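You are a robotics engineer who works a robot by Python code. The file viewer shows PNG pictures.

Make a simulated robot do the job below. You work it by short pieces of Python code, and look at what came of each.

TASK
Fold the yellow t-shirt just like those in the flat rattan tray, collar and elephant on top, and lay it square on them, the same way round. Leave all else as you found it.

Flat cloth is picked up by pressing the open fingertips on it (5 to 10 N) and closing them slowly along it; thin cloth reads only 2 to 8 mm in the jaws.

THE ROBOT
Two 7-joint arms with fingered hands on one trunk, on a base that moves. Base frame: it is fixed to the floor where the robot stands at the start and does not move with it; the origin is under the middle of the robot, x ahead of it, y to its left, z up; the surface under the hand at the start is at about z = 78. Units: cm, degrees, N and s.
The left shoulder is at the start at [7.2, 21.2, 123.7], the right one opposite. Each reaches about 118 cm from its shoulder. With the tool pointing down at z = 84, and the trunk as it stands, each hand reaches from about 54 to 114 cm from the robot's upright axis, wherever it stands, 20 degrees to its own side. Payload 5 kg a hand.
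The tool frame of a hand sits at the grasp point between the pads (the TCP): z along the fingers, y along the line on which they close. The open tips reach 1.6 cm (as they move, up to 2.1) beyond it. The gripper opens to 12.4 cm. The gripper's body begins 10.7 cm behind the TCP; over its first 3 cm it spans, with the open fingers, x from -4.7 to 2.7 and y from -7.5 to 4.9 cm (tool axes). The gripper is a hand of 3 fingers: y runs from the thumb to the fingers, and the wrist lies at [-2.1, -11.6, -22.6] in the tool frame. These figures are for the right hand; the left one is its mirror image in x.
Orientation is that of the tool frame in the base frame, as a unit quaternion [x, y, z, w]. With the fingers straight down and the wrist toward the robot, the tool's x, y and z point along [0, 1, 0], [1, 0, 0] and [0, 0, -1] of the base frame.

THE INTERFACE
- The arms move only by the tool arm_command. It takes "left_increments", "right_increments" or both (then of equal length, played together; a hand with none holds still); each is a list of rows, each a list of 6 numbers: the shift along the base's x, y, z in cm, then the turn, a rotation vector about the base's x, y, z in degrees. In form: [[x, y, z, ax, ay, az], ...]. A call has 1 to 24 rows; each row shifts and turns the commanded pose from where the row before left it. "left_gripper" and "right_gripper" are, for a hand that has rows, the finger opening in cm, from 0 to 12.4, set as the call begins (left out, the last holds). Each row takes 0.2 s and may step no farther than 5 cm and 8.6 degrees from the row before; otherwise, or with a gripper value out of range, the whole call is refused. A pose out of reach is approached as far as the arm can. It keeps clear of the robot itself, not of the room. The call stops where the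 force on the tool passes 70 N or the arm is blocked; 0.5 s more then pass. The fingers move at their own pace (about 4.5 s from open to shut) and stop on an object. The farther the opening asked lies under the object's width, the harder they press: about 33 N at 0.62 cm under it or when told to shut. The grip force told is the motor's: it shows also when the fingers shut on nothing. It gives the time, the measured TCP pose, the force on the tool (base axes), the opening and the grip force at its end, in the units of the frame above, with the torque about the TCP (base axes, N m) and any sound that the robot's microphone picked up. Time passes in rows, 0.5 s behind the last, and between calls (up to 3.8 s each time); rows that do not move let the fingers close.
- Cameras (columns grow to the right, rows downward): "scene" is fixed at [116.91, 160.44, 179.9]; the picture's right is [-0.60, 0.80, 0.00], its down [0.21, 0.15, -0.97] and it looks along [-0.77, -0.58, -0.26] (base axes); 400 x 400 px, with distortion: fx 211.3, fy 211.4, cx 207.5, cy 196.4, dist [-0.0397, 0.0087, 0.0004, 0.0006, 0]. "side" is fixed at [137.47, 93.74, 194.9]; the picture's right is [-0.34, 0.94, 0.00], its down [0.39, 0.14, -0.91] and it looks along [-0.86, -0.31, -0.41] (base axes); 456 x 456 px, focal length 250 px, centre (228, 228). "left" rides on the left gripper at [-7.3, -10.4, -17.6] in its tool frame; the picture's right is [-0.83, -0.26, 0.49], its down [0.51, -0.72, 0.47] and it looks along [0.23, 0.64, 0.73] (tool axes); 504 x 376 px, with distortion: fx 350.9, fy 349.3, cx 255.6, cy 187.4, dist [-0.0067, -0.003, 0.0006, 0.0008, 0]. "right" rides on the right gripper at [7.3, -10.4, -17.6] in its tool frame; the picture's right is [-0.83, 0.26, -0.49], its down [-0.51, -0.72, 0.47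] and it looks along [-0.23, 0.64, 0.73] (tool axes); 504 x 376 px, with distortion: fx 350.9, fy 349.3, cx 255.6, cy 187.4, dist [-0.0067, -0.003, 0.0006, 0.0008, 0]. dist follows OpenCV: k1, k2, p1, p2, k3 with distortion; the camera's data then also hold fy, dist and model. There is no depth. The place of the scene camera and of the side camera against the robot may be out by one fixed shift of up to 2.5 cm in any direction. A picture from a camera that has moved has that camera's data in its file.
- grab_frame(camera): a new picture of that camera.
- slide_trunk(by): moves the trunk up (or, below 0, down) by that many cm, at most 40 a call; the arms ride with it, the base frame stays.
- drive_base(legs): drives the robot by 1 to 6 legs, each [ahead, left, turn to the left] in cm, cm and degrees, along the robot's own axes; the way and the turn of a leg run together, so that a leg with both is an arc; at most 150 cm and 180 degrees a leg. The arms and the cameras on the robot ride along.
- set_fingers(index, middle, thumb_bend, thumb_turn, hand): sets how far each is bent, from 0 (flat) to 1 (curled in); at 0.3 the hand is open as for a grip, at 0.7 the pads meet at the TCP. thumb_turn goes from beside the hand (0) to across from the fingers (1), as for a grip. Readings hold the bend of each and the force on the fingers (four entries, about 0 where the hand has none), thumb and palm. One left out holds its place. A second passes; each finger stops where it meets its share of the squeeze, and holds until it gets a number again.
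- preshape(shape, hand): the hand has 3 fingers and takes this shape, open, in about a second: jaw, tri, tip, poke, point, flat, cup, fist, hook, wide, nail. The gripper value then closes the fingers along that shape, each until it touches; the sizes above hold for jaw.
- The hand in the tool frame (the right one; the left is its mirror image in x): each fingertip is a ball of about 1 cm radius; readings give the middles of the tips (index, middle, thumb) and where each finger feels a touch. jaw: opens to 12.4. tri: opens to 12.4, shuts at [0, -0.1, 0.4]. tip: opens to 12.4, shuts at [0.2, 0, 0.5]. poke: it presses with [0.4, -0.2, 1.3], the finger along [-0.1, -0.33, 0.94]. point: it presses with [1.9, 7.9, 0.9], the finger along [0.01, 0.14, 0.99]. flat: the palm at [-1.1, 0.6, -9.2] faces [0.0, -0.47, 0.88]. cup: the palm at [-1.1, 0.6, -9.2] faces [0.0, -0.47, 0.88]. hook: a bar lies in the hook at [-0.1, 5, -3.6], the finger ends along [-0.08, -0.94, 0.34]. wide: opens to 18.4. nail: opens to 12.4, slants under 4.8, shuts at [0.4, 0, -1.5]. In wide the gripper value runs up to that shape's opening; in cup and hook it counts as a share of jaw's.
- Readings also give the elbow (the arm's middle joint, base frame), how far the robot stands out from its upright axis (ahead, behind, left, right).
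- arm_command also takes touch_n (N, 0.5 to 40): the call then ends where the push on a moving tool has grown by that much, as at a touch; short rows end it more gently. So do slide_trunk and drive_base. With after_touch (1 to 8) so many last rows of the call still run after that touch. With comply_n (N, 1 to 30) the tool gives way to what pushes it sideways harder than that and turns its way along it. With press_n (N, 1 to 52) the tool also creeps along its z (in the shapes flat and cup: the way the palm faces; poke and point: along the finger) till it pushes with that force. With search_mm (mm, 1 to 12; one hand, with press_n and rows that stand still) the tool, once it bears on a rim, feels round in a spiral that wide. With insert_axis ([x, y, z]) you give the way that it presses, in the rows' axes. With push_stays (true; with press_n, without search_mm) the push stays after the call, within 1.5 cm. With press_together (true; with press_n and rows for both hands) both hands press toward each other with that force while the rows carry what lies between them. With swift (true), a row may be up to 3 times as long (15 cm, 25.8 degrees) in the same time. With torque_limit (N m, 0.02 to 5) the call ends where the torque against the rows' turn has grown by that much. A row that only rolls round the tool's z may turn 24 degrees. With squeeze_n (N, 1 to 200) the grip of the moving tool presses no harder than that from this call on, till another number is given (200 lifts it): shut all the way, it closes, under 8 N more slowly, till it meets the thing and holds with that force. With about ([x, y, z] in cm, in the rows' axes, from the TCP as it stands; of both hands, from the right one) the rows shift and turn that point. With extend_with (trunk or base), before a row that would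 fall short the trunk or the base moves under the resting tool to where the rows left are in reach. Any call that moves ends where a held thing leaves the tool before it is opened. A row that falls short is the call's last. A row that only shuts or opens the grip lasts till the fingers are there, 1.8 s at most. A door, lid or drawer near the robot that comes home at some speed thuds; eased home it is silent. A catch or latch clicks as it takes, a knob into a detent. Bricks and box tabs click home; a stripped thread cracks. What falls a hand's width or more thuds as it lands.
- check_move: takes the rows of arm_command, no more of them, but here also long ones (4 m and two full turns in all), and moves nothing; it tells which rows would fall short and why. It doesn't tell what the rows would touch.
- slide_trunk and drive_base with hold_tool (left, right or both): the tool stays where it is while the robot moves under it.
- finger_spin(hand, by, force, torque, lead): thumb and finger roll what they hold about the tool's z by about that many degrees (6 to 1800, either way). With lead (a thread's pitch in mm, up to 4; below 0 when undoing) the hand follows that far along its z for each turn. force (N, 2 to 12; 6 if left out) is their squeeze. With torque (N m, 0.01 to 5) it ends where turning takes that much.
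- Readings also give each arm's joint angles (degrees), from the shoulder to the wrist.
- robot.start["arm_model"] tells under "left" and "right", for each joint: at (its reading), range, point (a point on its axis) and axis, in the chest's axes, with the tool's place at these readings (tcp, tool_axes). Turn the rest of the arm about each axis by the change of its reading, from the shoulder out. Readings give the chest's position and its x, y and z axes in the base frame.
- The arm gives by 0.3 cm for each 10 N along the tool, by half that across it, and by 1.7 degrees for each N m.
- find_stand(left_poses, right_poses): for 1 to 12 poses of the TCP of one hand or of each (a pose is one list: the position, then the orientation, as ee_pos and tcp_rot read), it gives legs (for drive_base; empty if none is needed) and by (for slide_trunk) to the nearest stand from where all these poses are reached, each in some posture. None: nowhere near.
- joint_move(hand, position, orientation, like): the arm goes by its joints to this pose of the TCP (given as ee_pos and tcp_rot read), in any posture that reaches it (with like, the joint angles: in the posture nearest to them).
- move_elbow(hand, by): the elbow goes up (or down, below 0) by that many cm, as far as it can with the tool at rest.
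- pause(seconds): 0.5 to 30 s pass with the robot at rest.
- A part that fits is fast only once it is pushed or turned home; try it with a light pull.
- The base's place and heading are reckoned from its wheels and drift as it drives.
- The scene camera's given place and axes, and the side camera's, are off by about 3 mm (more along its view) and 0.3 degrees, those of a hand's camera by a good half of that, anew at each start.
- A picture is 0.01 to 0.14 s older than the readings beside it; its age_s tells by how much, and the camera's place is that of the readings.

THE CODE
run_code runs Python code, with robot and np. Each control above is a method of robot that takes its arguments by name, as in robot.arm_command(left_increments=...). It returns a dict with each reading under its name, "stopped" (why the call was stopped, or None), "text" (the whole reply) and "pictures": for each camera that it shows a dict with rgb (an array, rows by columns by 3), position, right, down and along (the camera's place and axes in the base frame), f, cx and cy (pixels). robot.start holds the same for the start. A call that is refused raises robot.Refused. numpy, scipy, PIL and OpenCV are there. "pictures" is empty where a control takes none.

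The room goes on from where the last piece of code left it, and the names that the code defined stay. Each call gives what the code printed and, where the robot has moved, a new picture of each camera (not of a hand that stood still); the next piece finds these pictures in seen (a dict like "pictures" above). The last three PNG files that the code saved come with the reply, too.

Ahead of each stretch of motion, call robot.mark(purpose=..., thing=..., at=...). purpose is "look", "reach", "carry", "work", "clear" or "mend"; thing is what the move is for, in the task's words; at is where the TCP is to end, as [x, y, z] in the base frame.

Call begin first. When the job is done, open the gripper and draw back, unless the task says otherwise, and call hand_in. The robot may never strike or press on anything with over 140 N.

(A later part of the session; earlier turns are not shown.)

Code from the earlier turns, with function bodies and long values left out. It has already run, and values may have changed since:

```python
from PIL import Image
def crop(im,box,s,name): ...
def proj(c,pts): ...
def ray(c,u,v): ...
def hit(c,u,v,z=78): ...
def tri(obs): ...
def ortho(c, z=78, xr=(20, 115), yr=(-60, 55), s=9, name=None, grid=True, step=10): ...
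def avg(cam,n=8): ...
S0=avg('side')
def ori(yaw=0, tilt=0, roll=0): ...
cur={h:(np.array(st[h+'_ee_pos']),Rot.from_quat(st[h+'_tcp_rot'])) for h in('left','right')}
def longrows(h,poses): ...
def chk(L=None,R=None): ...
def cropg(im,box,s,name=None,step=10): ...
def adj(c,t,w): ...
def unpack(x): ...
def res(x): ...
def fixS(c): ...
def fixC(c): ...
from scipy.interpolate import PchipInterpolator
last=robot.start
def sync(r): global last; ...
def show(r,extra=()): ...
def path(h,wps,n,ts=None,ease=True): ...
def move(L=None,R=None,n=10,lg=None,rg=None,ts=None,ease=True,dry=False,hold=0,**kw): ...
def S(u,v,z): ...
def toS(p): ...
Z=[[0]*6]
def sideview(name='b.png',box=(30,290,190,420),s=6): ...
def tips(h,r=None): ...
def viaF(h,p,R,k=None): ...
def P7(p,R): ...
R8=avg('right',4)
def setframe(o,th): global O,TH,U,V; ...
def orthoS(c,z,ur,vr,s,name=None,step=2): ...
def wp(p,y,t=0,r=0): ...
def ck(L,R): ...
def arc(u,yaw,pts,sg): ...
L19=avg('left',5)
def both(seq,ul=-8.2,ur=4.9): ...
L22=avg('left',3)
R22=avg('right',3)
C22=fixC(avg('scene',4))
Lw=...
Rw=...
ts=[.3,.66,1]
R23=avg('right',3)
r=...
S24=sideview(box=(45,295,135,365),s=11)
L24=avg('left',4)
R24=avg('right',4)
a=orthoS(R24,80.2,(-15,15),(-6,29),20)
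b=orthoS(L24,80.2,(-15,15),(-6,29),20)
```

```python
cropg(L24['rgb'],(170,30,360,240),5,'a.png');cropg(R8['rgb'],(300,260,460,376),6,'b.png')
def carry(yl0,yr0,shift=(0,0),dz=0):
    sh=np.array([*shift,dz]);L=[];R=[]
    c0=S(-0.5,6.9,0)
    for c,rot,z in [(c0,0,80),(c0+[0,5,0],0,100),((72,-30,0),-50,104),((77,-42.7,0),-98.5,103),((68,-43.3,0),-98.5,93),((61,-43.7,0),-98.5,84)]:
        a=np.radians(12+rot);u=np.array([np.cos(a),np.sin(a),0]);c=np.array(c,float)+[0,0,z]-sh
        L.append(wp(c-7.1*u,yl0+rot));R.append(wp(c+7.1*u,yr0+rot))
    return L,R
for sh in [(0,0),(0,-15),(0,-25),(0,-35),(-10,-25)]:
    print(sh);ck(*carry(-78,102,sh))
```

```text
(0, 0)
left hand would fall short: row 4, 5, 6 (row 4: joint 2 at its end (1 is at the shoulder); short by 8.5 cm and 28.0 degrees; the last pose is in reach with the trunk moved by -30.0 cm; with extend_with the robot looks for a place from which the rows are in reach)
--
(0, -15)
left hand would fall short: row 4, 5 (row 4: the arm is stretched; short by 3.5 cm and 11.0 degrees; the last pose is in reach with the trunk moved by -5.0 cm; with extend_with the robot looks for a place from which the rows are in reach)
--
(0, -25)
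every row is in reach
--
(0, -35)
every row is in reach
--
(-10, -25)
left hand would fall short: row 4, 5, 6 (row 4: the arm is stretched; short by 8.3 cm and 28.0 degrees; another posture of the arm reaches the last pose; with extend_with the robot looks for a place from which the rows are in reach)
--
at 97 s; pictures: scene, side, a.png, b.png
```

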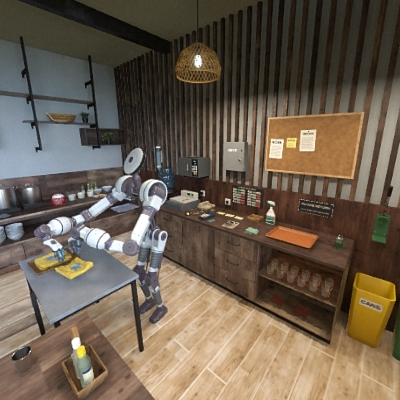

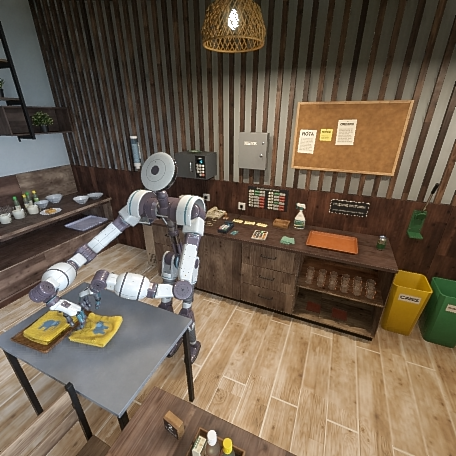

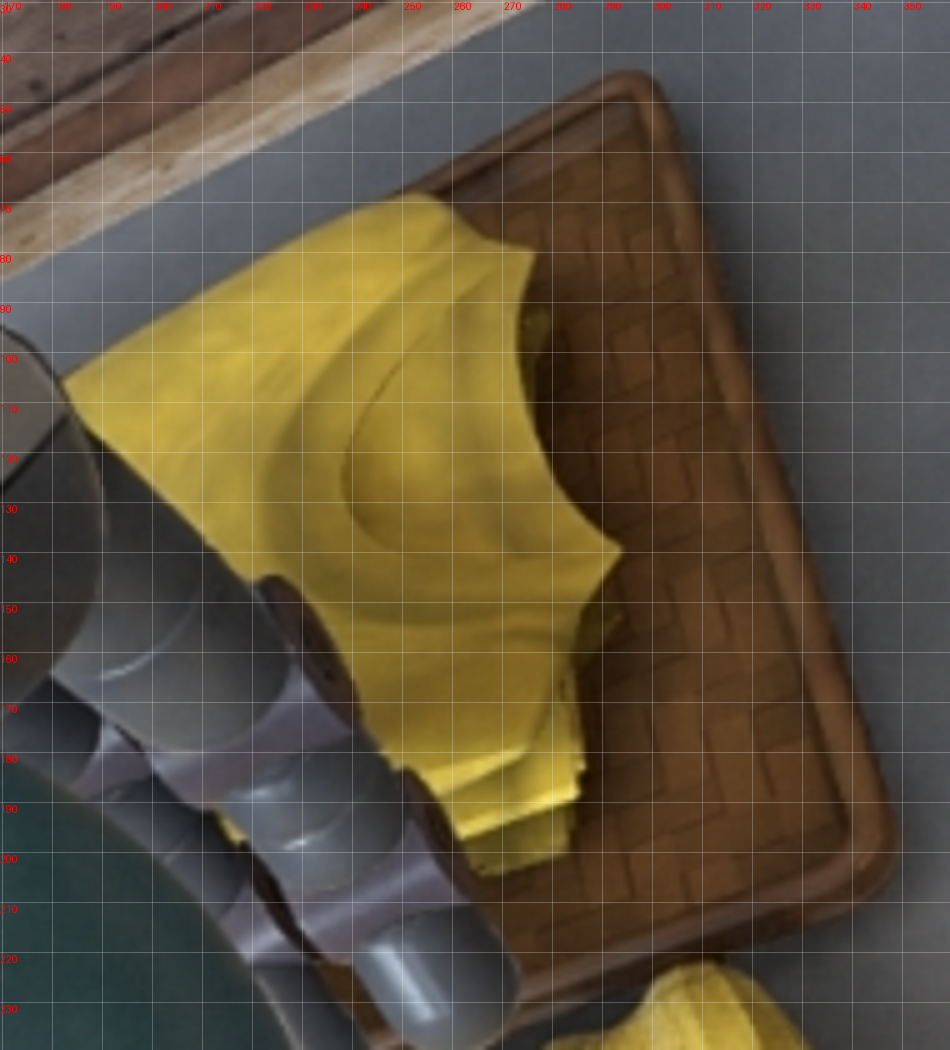

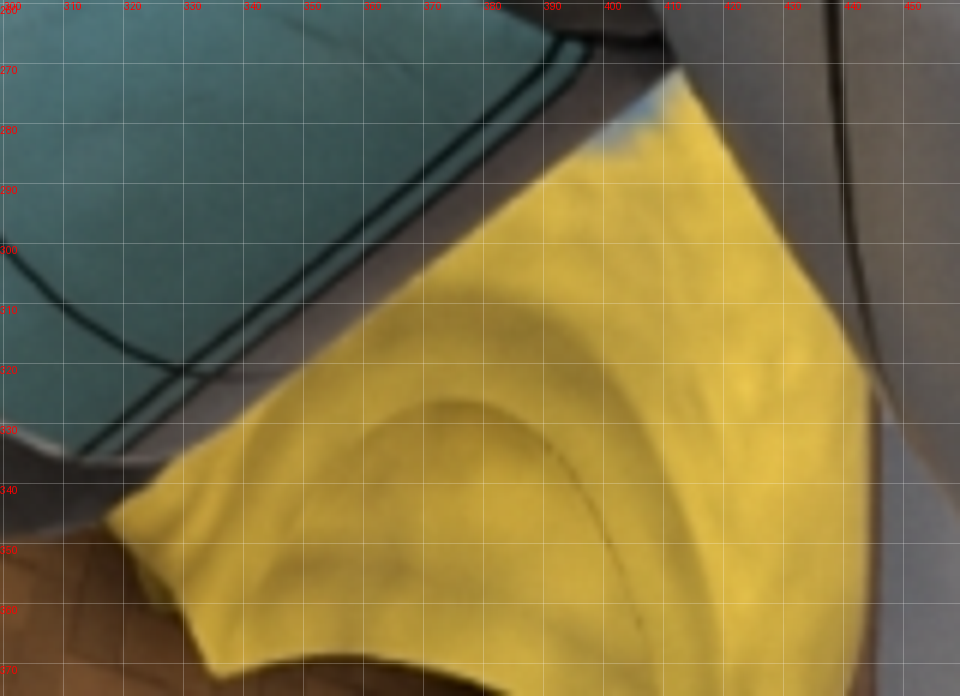

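```python
for nm,o in {'tipL':[(L24,294,139.7),(L19,208.3,45.5),(R8,336,372.5),(S0,76.5,310)],'tipR':[(L24,276.5,79.7),(L19,189,13.5),(S24,45+108/11,295+140/11)],'shL':[(L24,274.5,180),(L19,200,70.5)],'hemL':[(L24,285.5,188.5),(L19,208.5,76)],'low':[(L24,283.5,198.5),(L19,209,87.5)],'trayNL':[(L24,346,205),(L19,249,77)]}.items():
    p,e=tri(o);print(nm,p,e)
print('feet',hit(S0,167,356,2),hit(S0,191,361,2))
robot.mark(purpose='reach',thing='folded yellow t-shirt (step toward the tray for the carry)',at=list(cur['right'][0]))
r=robot.drive_base(legs=[[0,-30,0]],hold_tool='both');sync(r);show(r,('elbow','joint angles'));print(r['robot x, y, heading'])
L25=avg('left',4);R25=avg('right',4);S25=sideview(box=(0,280,150,380),s=7)
a=ortho(L24,z=80.2,xr=(44,72),yr=(-60,-14),s=20,step=2);b=ortho(L25,z=80.2,xr=(44,72),yr=(-60,-14),s=20,step=2);Image.fromarray(np.vstack([a,b])).save('a.png')
```

```text
tipL [ 54.04 -39.56  80.67] [array([-0.9, -1.3]), array([-1.7, -0.6]), array([1.8, 2.2]), array([0.7, 0.6])]
tipR [ 55.84 -56.78  77.  ] [array([-0.9, -7.8]), array([-1.9,  0.2]), array([1.2, 1.4])]
shL [ 56.51 -34.63  81.28] [array([0.8, 0.1]), array([-0.6,  0. ])]
hemL [ 55.99 -34.12  79.98] [array([0.7, 0. ]), array([-0.5,  0. ])]
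low [ 57.24 -34.58  77.79] [array([0.4, 0. ]), array([-0.3,  0. ])]
trayNL [ 50.94 -31.32  77.74] [array([ 0.7, -0.1]), array([-0.5,  0.1])]
feet [11.57 -9.17  2.  ] [ 8.73 12.94  2.  ]
t 103.5 stopped None
left [55.22, -22.49, 90.06] yaw,tilt,roll [-78.2   0.1  -0.1] F [0.3, 0.0, 0.3] gap 3.1 grip 0.0 ff [0.0, 0.0, 0.1, 0.1, 0.0, 0.0] ('elbow', [24.02, 19.71, 103.8]) ('joint angles', [41.9, 39.5, -42.2, 112.1, 68.6, -72.2, -30.6])
right [69.12, -19.54, 90.04] yaw,tilt,roll [101.9  -0.1  -0.1] F [0.3, -0.3, -0.4] gap 3.06 grip 0.0 ff [0.1, 0.0, 0.0, 0.0, 0.0, 0.0] ('elbow', [40.01, -58.7, 106.99]) ('joint angles', [61.8, 12.3, -51.2, 74.4, 75.1, -80.9, -58.2])
[0.42, -29.75, 0.0]
at 104 s; pictures: scene, side, b.png, a.png
```

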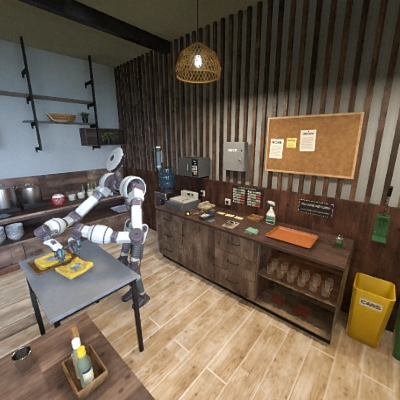

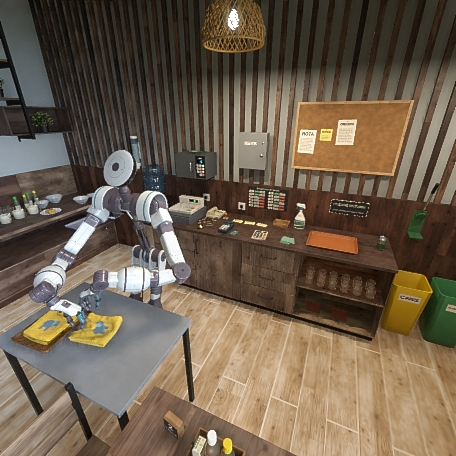

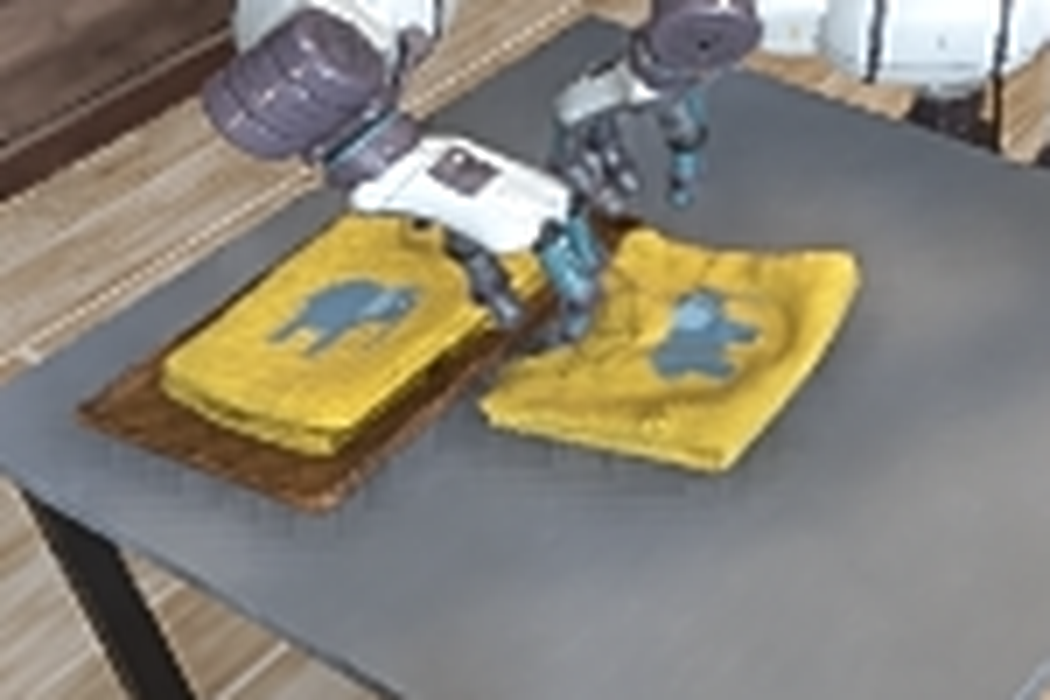

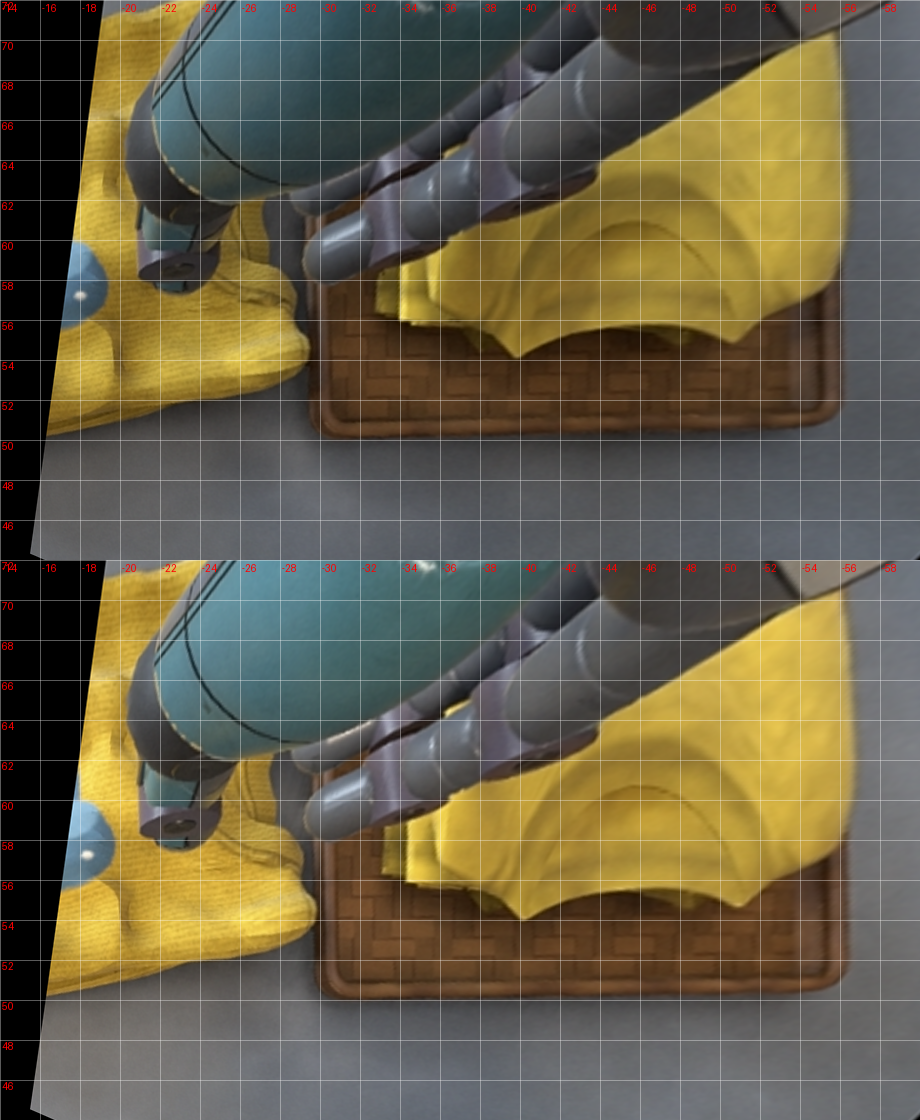

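```python
setframe((63.3,-27.3),12)
robot.mark(purpose='reach',thing='folded yellow t-shirt (collar end)',at=list(S(6.5,7.2,80)))
r=move(L=[wp(S(-7.6,7.2,84),-78,1),wp(S(-7.6,7.2,80.9),-78,1)],R=[wp(S(6.5,7.2,84),102,1),wp(S(6.5,7.2,80.6),102,1)],n=9,lg=5.6,rg=5.6,ts=[.55,1])
r=robot.arm_command(left_increments=Z*6,right_increments=Z*6,press_n=8);sync(r);show(r,('fingertips','torque'))
S26=sideview(box=(45,295,135,365),s=11)
```

```text
t 105.8 stopped None
left [54.4, -21.87, 80.93] yaw,tilt,roll [-78.3   1.    0.1] F [0.0, -0.1, 0.7] gap 5.44 grip 0.0 ff [0.0, 0.1, 0.0, 0.1, 0.1, 0.0]
right [68.1, -18.9, 80.64] yaw,tilt,roll [102.1   1.    0. ] F [0.4, 0.0, 0.5] gap 5.47 grip 0.0 ff [0.1, 0.0, 0.0, 0.0, 0.0, 0.0]
t 107.3 stopped None
left [54.35, -21.88, 80.39] yaw,tilt,roll [-78.2   0.9   0.2] F [0.1, 0.4, 7.6] gap 5.63 grip 0.0 ff [0.0, 0.1, 0.0, 0.0, 0.0, 0.1] ('fingertips', [[-0.81, 3.75, 0.49], [1.59, 3.81, 0.51], [-0.09, -3.91, 0.3]]) ('torque', [0.07, -0.04, 0.05])
right [68.11, -18.87, 80.05] yaw,tilt,roll [102.1   1.   -0.1] F [0.1, -0.4, 8.2] gap 5.6 grip 0.1 ff [0.0, 0.0, 0.0, 0.0, 0.1, 0.0] ('fingertips', [[0.93, 3.67, 0.4], [-1.51, 3.75, 0.43], [-0.06, -3.98, 0.48]]) ('torque', [-0.04, -0.06, 0.01])
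at 108 s; pictures: scene, right, left, side, b.png
```

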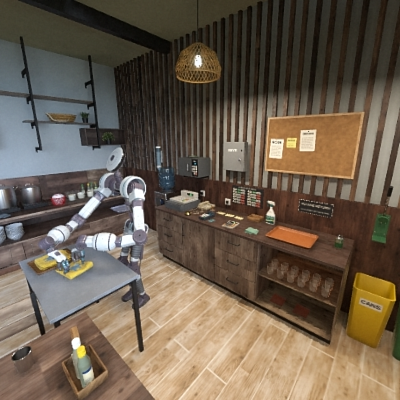

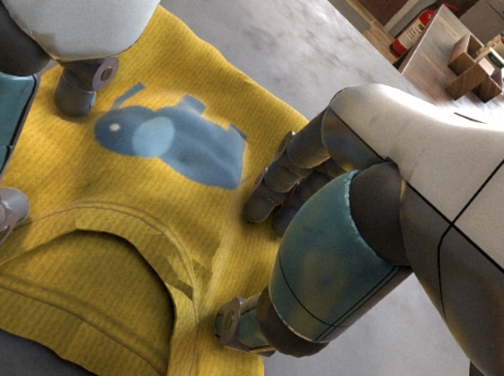

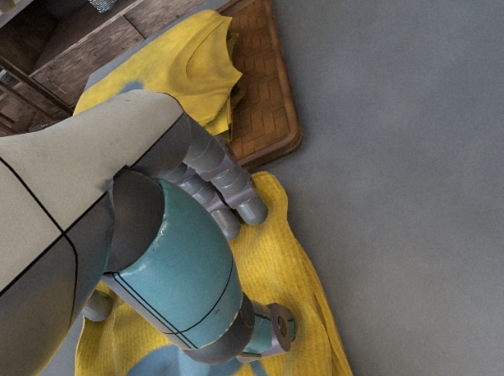

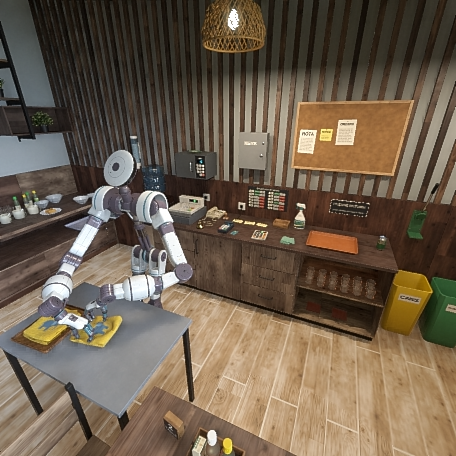

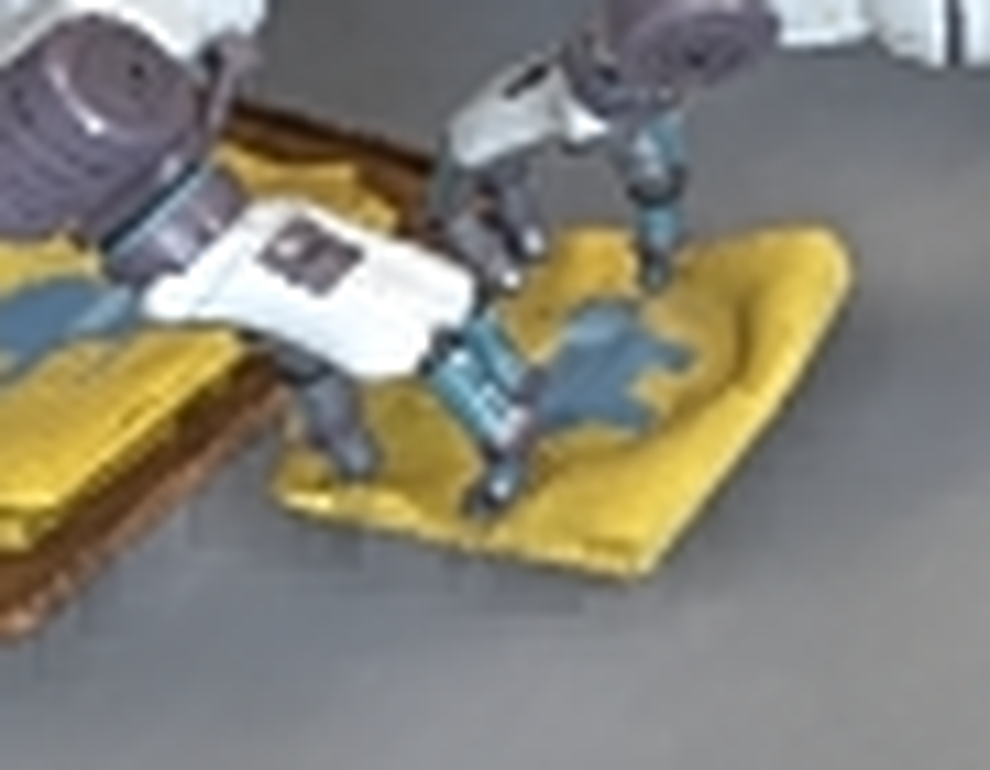

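```python
print(cur['left'][0],cur['right'][0],last['left_finger_gap'],last['right_finger_gap'])
r=robot.arm_command(left_increments=Z*13,right_increments=Z*13,press_n=8,left_gripper=0,right_gripper=0,squeeze_n=20);sync(r);show(r,('fingertips',))
S27=sideview(box=(45,295,135,365),s=11);L27=avg('left',3);R27=avg('right',3)
a=orthoS(R27,80.2,(-15,15),(-6,29),20);b=orthoS(L27,80.2,(-15,15),(-6,29),20);Image.fromarray(np.hstack([a,b])).save('a.png')
```

```text
[ 54.35 -21.88  80.39] [ 68.11 -18.87  80.05] 5.63 5.6
t 115.9 stopped None
left [54.34, -21.91, 80.51] yaw,tilt,roll [-78.3   1.    0.4] F [0.1, -1.1, 8.4] gap 0.0 grip 19.6 ff [0.0, 0.0, 0.1, 0.0, 0.1, 0.0] ('fingertips', [[-0.37, 0.29, 0.52], [1.61, 0.54, 0.54], [0.25, -2.24, 0.4]])
right [68.09, -18.79, 80.09] yaw,tilt,roll [102.1   1.   -0.2] F [-0.7, 0.1, 8.2] gap 0.66 grip 19.6 ff [0.1, 0.0, 0.1, 0.1, 0.0, 0.0] ('fingertips', [[0.77, 0.89, 0.47], [-1.54, 0.87, 0.53], [0.12, -1.98, 0.39]])
at 117 s; pictures: scene, right, left, side, b.png, a.png
```

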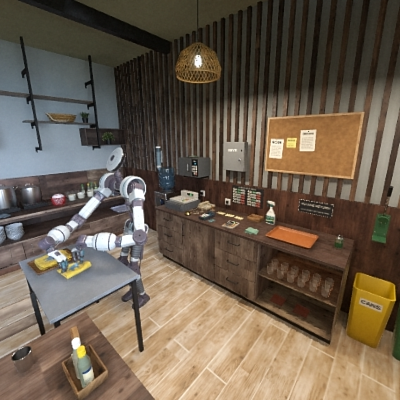

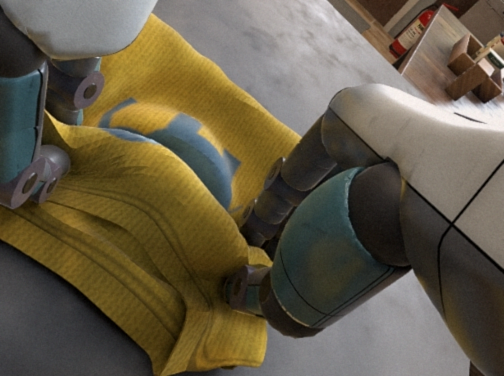

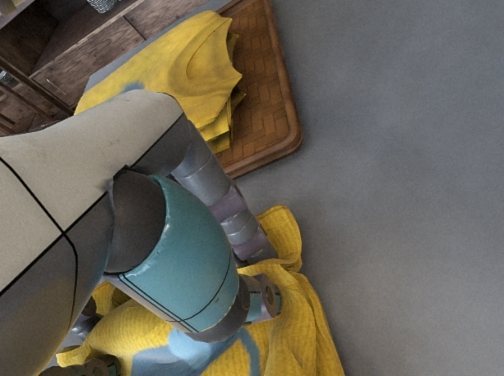

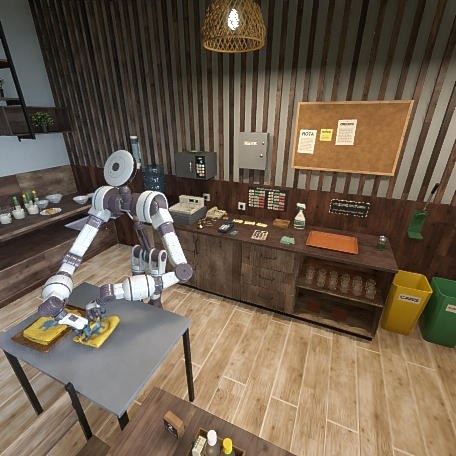

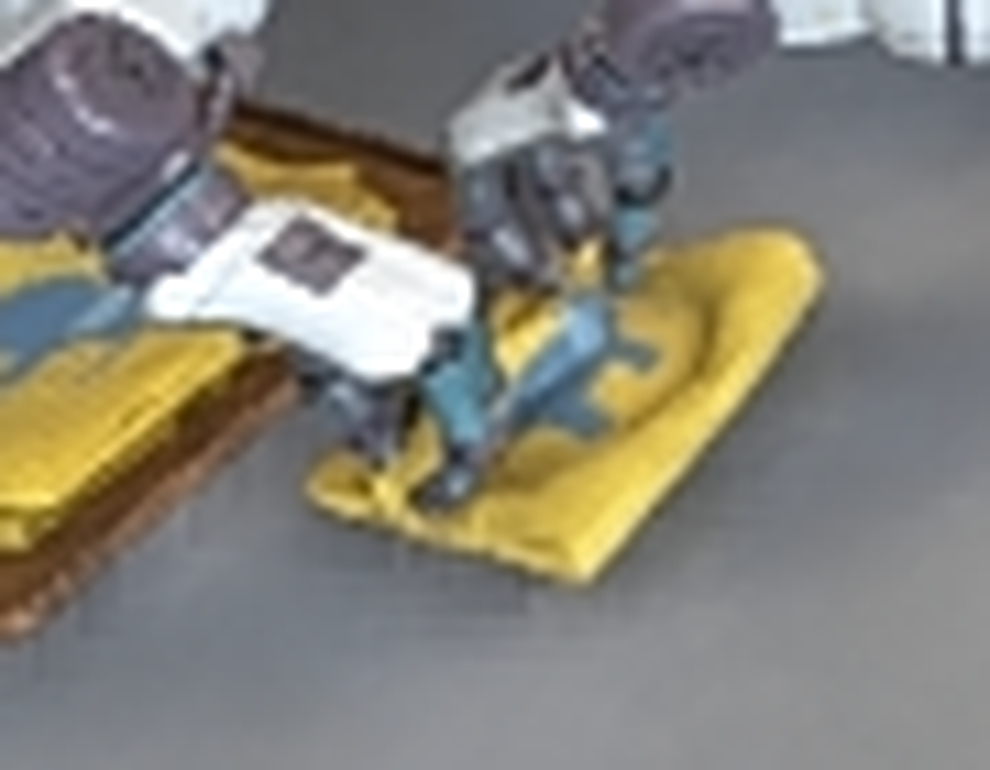

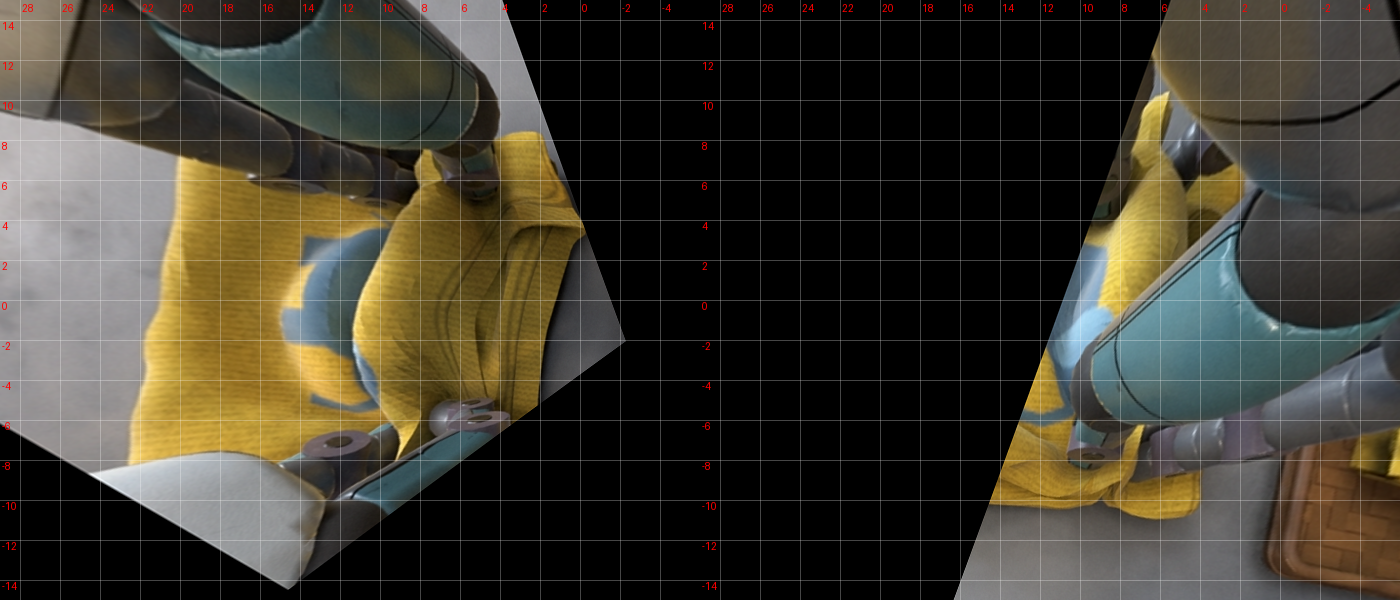

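```python
robot.mark(purpose='carry',thing='folded yellow t-shirt onto the stack in the tray',at=[61,-51,84])
r=move(L=[wp(S(-7.6,7.3,84),-78,1),wp(S(-7.6,8.6,89.5),-78,1)],R=[wp(S(6.5,7.6,84),102,1),wp(S(6.5,9.4,89.3),102,1)],n=8)
S28=sideview(box=(45,285,135,365),s=11);C28=fixC(avg('scene',4));crop(C28['rgb'],(40,240,100,290),16,'c.png')
```

```text
t 119.5 stopped None
left [54.11, -20.41, 89.15] yaw,tilt,roll [-77.8   1.1  -0.2] F [0.1, -0.2, 0.0] gap 0.0 grip 20.2 ff [0.0, 0.0, 0.1, 0.0, 0.0, 0.0]
right [67.82, -16.81, 88.88] yaw,tilt,roll [102.1   1.    0. ] F [0.2, 0.1, -1.1] gap 0.62 grip 20.9 ff [0.0, 0.1, 0.1, 0.0, 0.0, 0.0]
at 120 s; pictures: scene, right, left, side, b.png, c.png
```

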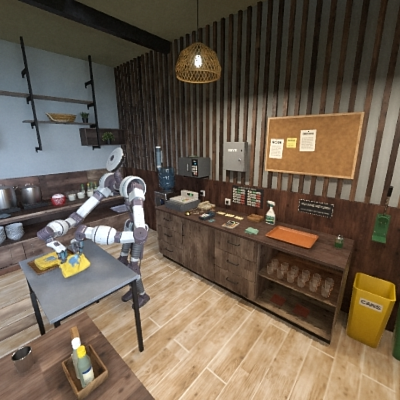

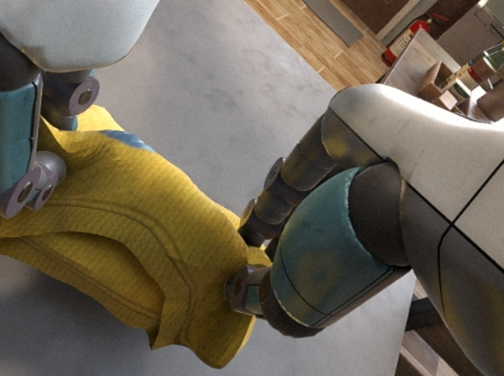

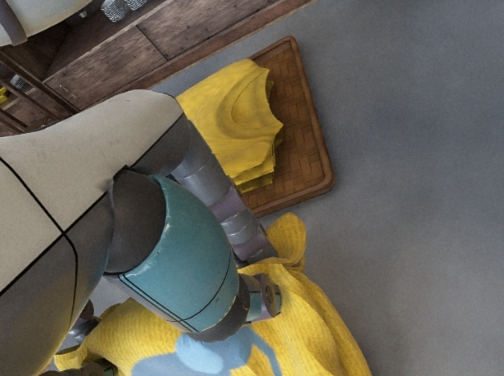

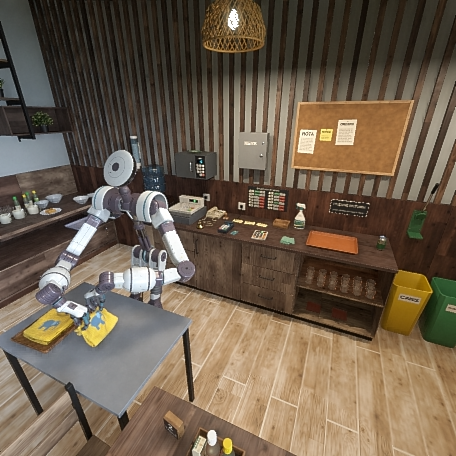

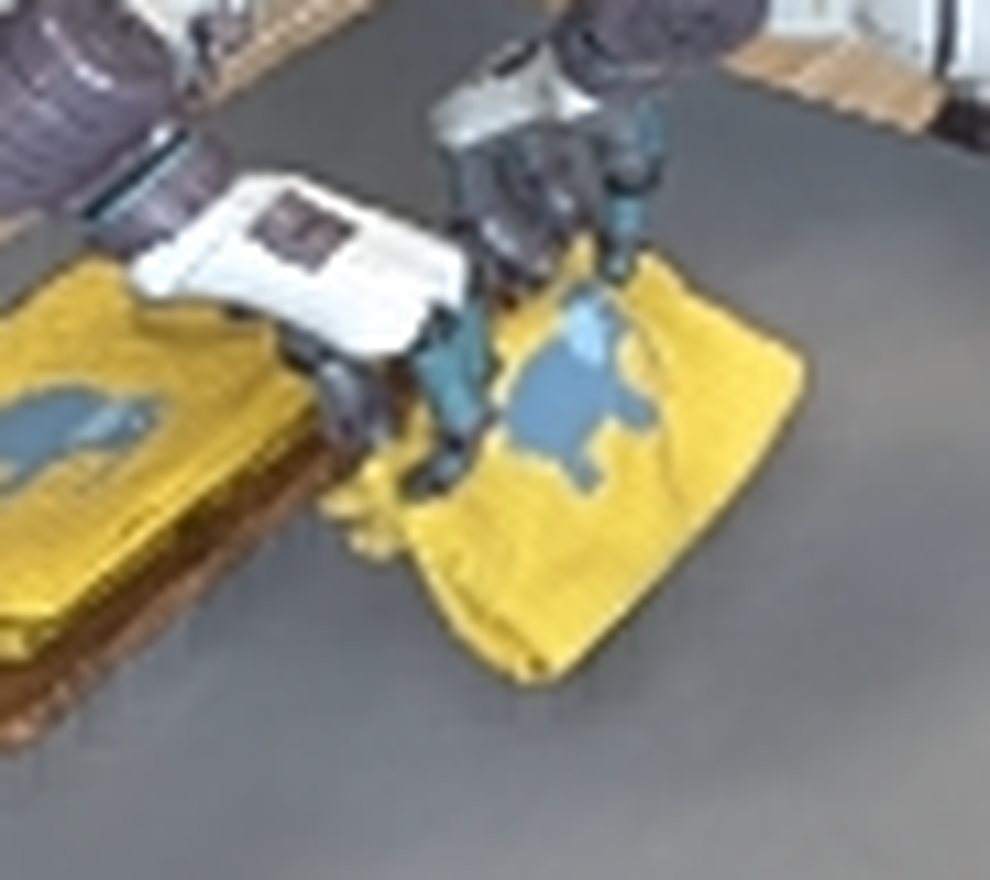

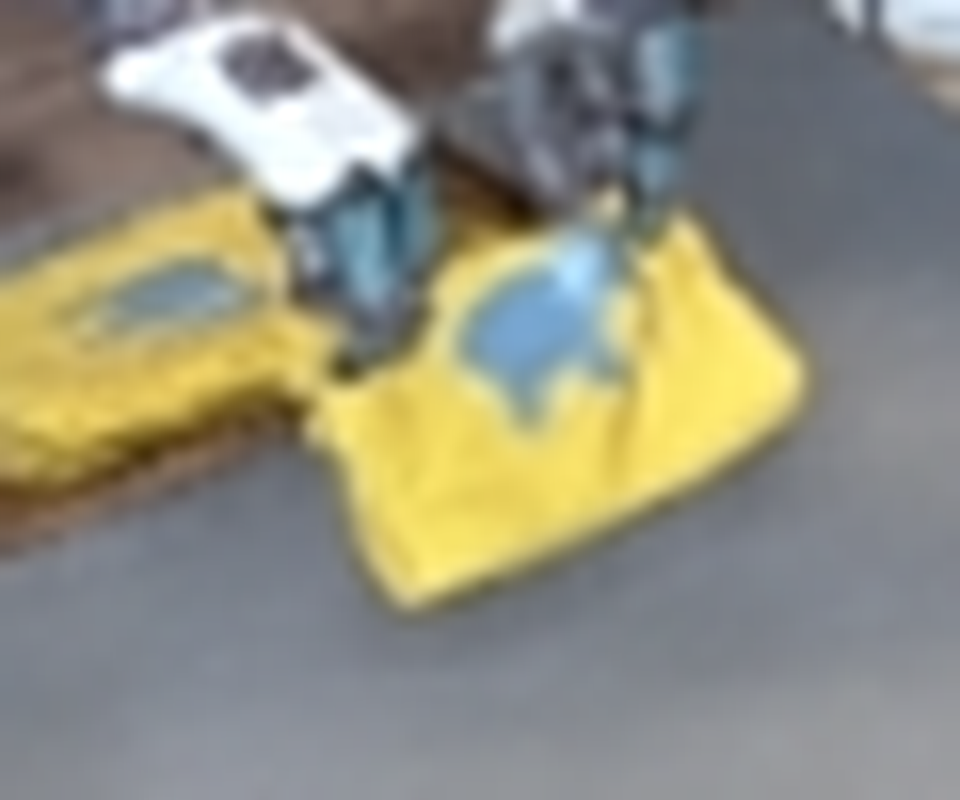

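```python
def pair(c,th,z,dv=1.1,tl=1,tr=1):
    # c: midpoint of the two TCPs; th: heading of the packet's width axis
    a=np.radians(th);u=np.array([np.cos(a),np.sin(a),0]);v=np.array([-u[1],u[0],0]);c=np.array([c[0],c[1],0.])
    return wp(c-7.05*u-dv/2*v+[0,0,z+.15],th-90,tl),wp(c+7.05*u+dv/2*v+[0,0,z-.15],th+90,tr)
c0=(cur['left'][0]+cur['right'][0])/2
setframe((56.1,-45.1),-85.7)
cT=S(-0.55,19.5,0);print(c0,cT)
key_t=[0,.25,.6,1];kc=np.array([c0[:2],c0[:2]+[0.5,0.5],[69,-31],cT[:2]]);kz=[c0[2],97.5,101,100];kth=[12,6,-42,-85.7]
ts=np.linspace(0,1,21)[1:]
Wp=[pair(PchipInterpolator(key_t,kc)(t),float(PchipInterpolator(key_t,kth)(t)),float(PchipInterpolator(key_t,kz)(t))) for t in ts]
Lw=[w[0] for w in Wp];Rw=[w[1] for w in Wp]
move(L=Lw,R=Rw,n=24,ts=list(ts),dry=True)
```

```text
[ 60.96 -18.61  89.02] [ 75.5  -43.09   0.  ]
left_increments max step 2.46 9.16
right_increments max step 3.92 9.16
every row is in reach
at 120 s; pictures: scene, side
```

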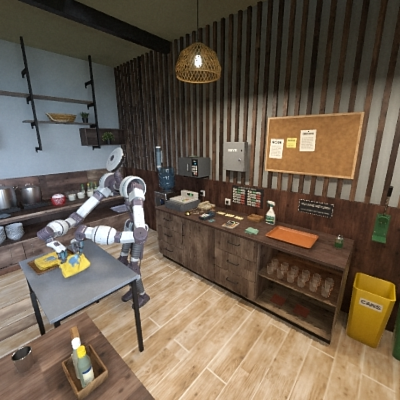

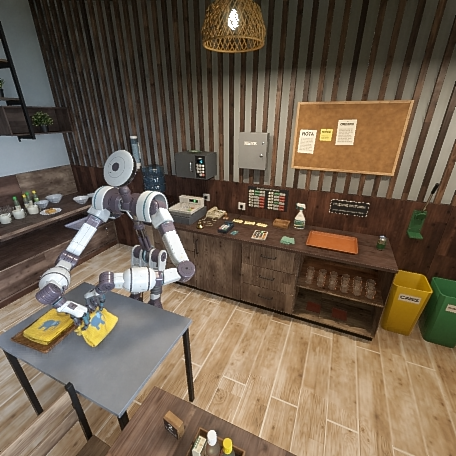

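```python
key_t=[0,.22,.55,.88,1];kc=np.array([c0[:2],c0[:2]+[0.5,0.5],[68,-29.5],[74.6,-41.6],cT[:2]]);kz=[c0[2],97.5,101,100.5,100];kth=[12,6,-36,-79,-85.7]
ts=np.linspace(0,1,25)[1:]
Wp=[pair(PchipInterpolator(key_t,kc)(t),float(PchipInterpolator(key_t,kth)(t)),float(PchipInterpolator(key_t,kz)(t))) for t in ts]
Lw=[w[0] for w in Wp];Rw=[w[1] for w in Wp]
move(L=Lw,R=Rw,n=24,ts=list(ts),ease=False,dry=True)
robot.mark(purpose='carry',thing='folded yellow t-shirt onto the stack in the tray',at=list(S(6.5,10,84.5)))
r=move(L=Lw,R=Rw,n=24,ts=list(ts),ease=False);show(r,('elbow','joint angles'))
S29=sideview(box=(0,270,110,370),s=9);C29=fixC(avg('scene',4));cropg(C29['rgb'],(15,220,90,285),13,'c.png');L29=avg('left',3);R29=avg('right',3)
```

```text
left_increments max step 2.07 6.46
right_increments max step 2.83 6.46
every row is in reach
t 125.0 stopped None
left [74.4, -36.08, 100.2] yaw,tilt,roll [-175.7    1.    -0.2] F [-0.6, -1.3, 0.0] gap 0.0 grip 20.0 ff [0.1, 0.1, 0.1, 0.1, 0.0, 0.0]
right [76.52, -50.17, 99.82] yaw,tilt,roll [4.1 0.7 0.2] F [0.3, 1.0, -0.6] gap 0.34 grip 19.8 ff [0.1, 0.1, 0.0, 0.0, 0.0, 0.1]
t 125.0 stopped None
left [74.4, -36.08, 100.2] yaw,tilt,roll [-175.7    1.    -0.2] F [-0.6, -1.3, 0.0] gap 0.0 grip 20.0 ff [0.1, 0.1, 0.1, 0.1, 0.0, 0.0] ('elbow', [49.59, -13.4, 127.8]) ('joint angles', [92.1, -1.2, -86.9, 36.2, 107.6, -111.9, -134.2])
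right [76.52, -50.17, 99.82] yaw,tilt,roll [4.1 0.7 0.2] F [0.3, 1.0, -0.6] gap 0.34 grip 19.8 ff [0.1, 0.1, 0.0, 0.0, 0.0, 0.1] ('elbow', [30.52, -75.59, 105.52]) ('joint angles', [50.7, 33.0, -32.2, 101.4, 30.5, -82.5, 29.7])
at 127 s; pictures: scene, right, left, side, b.png, c.png
```

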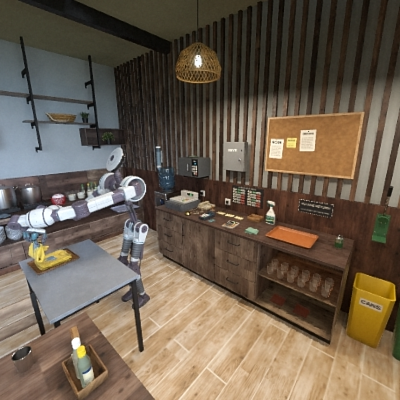

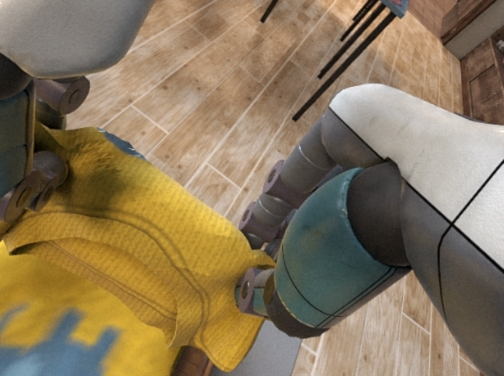

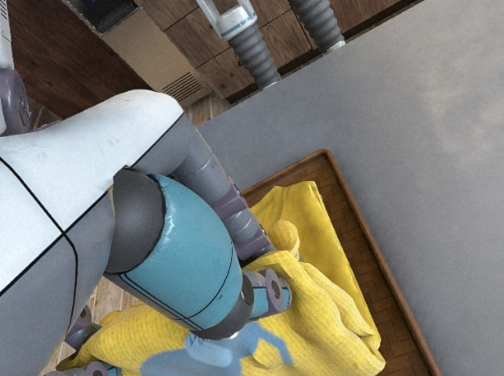

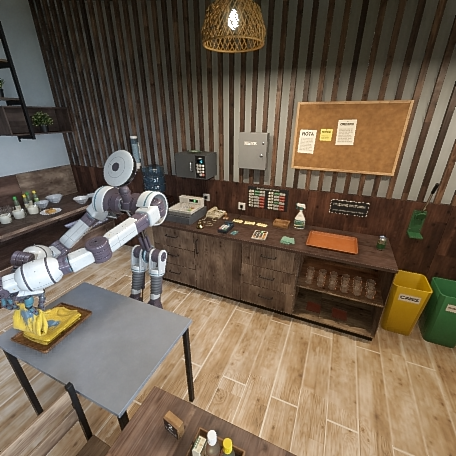

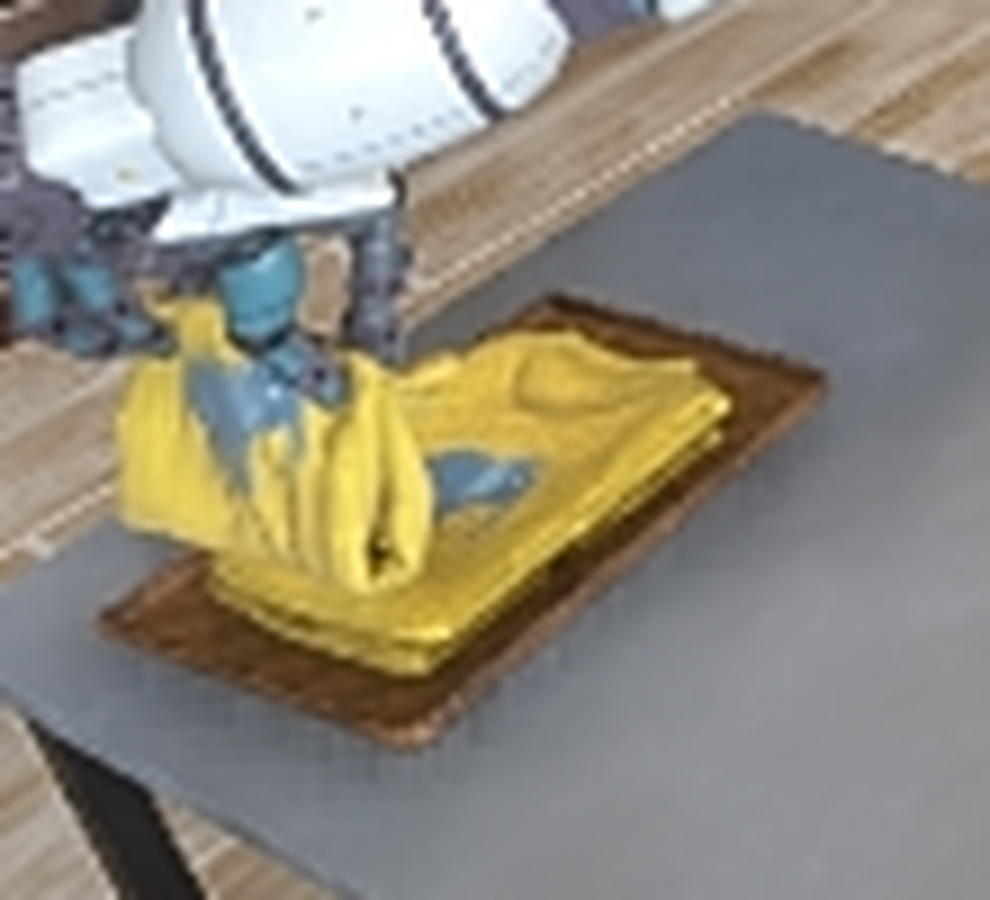

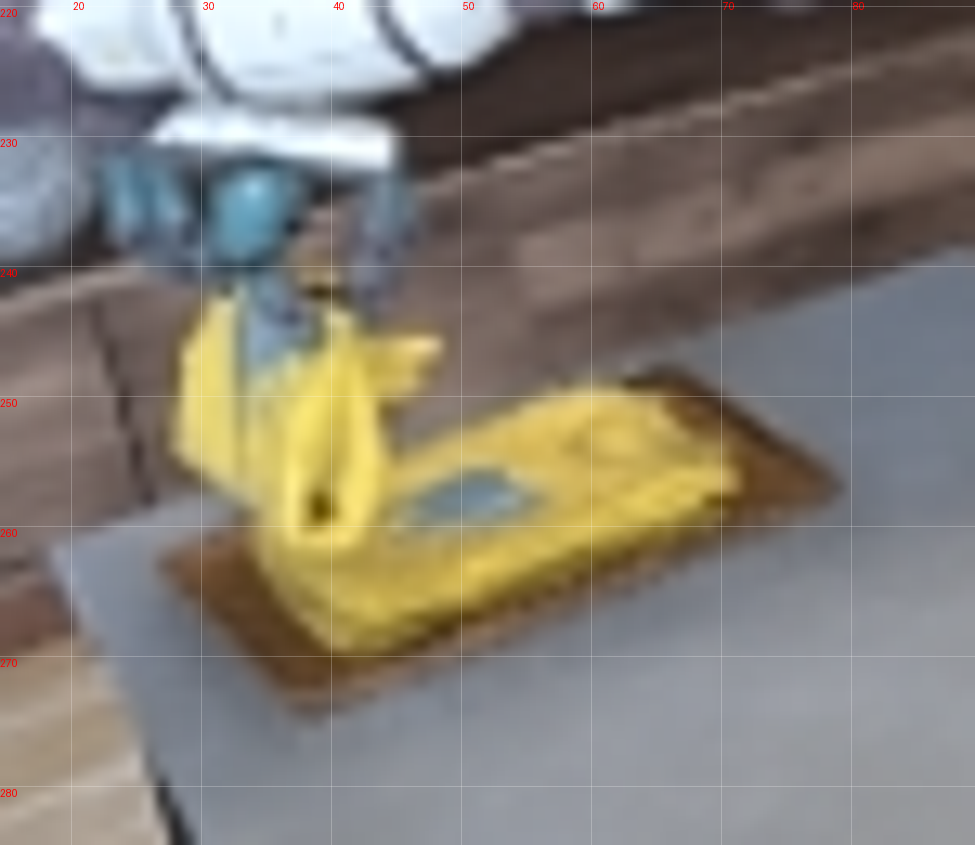

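```python
for nm,o in {'botL':[(S29,42.5,335),(C29,39.3,261.3)],'botL2':[(S29,41,335),(C29,37.5,261.3),(L29,385,366)],'botR':[(S29,13.8,327.8),(C29,27.8,254.3)]}.items():
    p,e=tri(o);print(nm,p,toS(p),e)
for h in('left','right'):print(h,toS(cur[h][0]),[toS(p) for p in tips(h)])
for nm,uv in {'botR':(13.8,327.8),'botL':(42.5,335)}.items():print(nm,[toS(hit(S29,*uv,z)) for z in (85,86,87,88)])
ortho(L29,z=81.3,xr=(48,86),yr=(-58,-26),s=22,step=2,name='a.png')
```

```text
botL [ 79.16 -32.43  87.38] [-10.91  23.94  87.38] [array([ 0.3, -0.5]), array([-0.3,  0.3])]
botL2 [ 79.83 -33.16  87.55] [-10.13  24.56  87.55] [array([-0.5, -0.2]), array([0.1, 0.2]), array([ 1.1, -0.8])]
botR [ 82.   -49.98  88.79] [ 6.81 25.47 88.79] [array([ 0.2, -0.3]), array([-0.2,  0.2])]
left [ -7.62  18.92 100.2 ] [array([-7.99, 18.63, 99.69]), array([-6.09, 18.6 , 99.84]), array([-7.84, 21.01, 99.81])]
right [ 6.59 19.98 99.82] [array([ 5.81, 20.57, 99.34]), array([ 8.09, 20.89, 99.26]), array([ 7.07, 18.09, 99.47])]
botR [array([11.67, 23.29, 85.  ]), array([10.36, 23.91, 86.  ]), array([ 9.04, 24.53, 87.  ]), array([ 7.73, 25.15, 88.  ])]
botL [array([-8.4 , 22.78, 85.  ]), array([-9.53, 23.4 , 86.  ]), array([-10.66,  24.03,  87.  ]), array([-11.79,  24.65,  88.  ])]
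at 127 s; pictures: a.png
```

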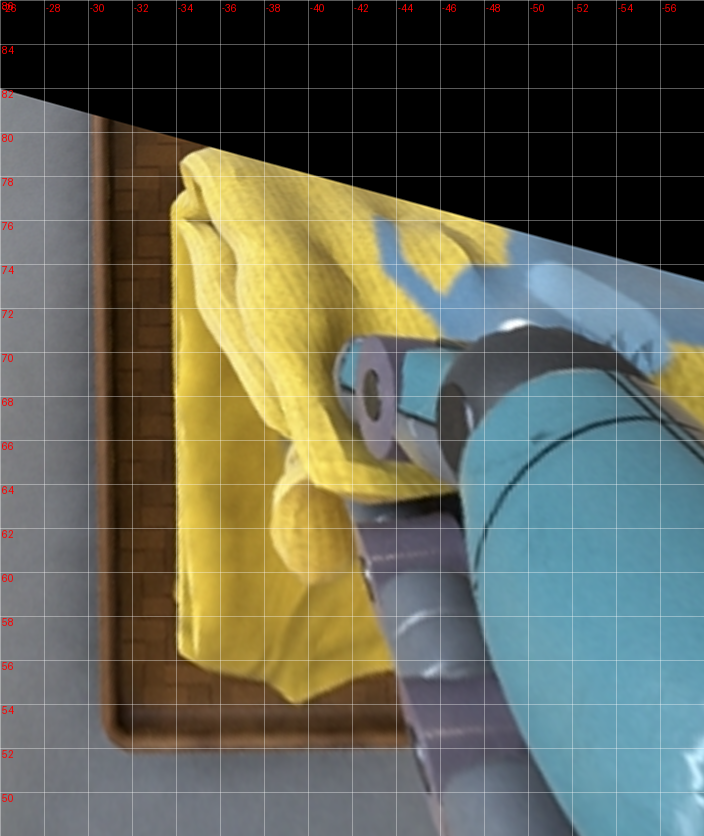

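```python
seq=[(19.1,95.4),(15.9,91.8),(12.3,88.2),(9.6,85.3)]
Wp=[pair(S(-0.4,v,0),-86,z) for v,z in seq];Lw=[w[0] for w in Wp];Rw=[w[1] for w in Wp]
move(L=Lw,R=Rw,n=16,dry=True)
r=move(L=Lw,R=Rw,n=16);show(r,('elbow','joint angles'))
S30=fixS(avg('side',2));cropg(S30['rgb'],(0,280,110,360),9,'b.png');C30=fixC(avg('scene',2));cropg(C30['rgb'],(15,225,90,285),13,'c.png');L30=avg('left',2);R30=avg('right',2)
a=orthoS(R30,83.5,(-15,15),(-6,29),20);b=orthoS(L30,83,(-15,15),(-6,29),20);Image.fromarray(np.hstack([a,b])).save('a.png')
```

```text
left_increments max step 1.62 0.09
right_increments max step 1.6 0.09
every row is in reach
t 134.4 stopped None
left [64.64, -37.05, 85.45] yaw,tilt,roll [-176.1    0.5    0.1] F [0.6, -0.6, 1.9] gap 0.0 grip 19.7 ff [0.0, 0.0, 0.1, 0.0, 0.1, 0.0]
right [66.69, -50.92, 85.25] yaw,tilt,roll [4.1 1.4 0. ] F [0.5, 1.1, 0.9] gap 0.34 grip 20.0 ff [0.1, 0.0, 0.0, 0.1, 0.1, 0.0]
t 134.4 stopped None
left [64.64, -37.05, 85.45] yaw,tilt,roll [-176.1    0.5    0.1] F [0.6, -0.6, 1.9] gap 0.0 grip 19.7 ff [0.0, 0.0, 0.1, 0.0, 0.1, 0.0] ('elbow', [47.31, -6.91, 118.78]) ('joint angles', [81.0, 6.7, -89.5, 56.4, 104.1, -99.0, -125.7])
right [66.69, -50.92, 85.25] yaw,tilt,roll [4.1 1.4 0. ] F [0.5, 1.1, 0.9] gap 0.34 grip 20.0 ff [0.1, 0.0, 0.0, 0.1, 0.1, 0.0] ('elbow', [18.9, -78.9, 100.51]) ('joint angles', [32.6, 37.8, -33.1, 108.5, 22.0, -70.6, 35.3])
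at 135 s; pictures: scene, right, left, side, b.png, c.png, a.png
```

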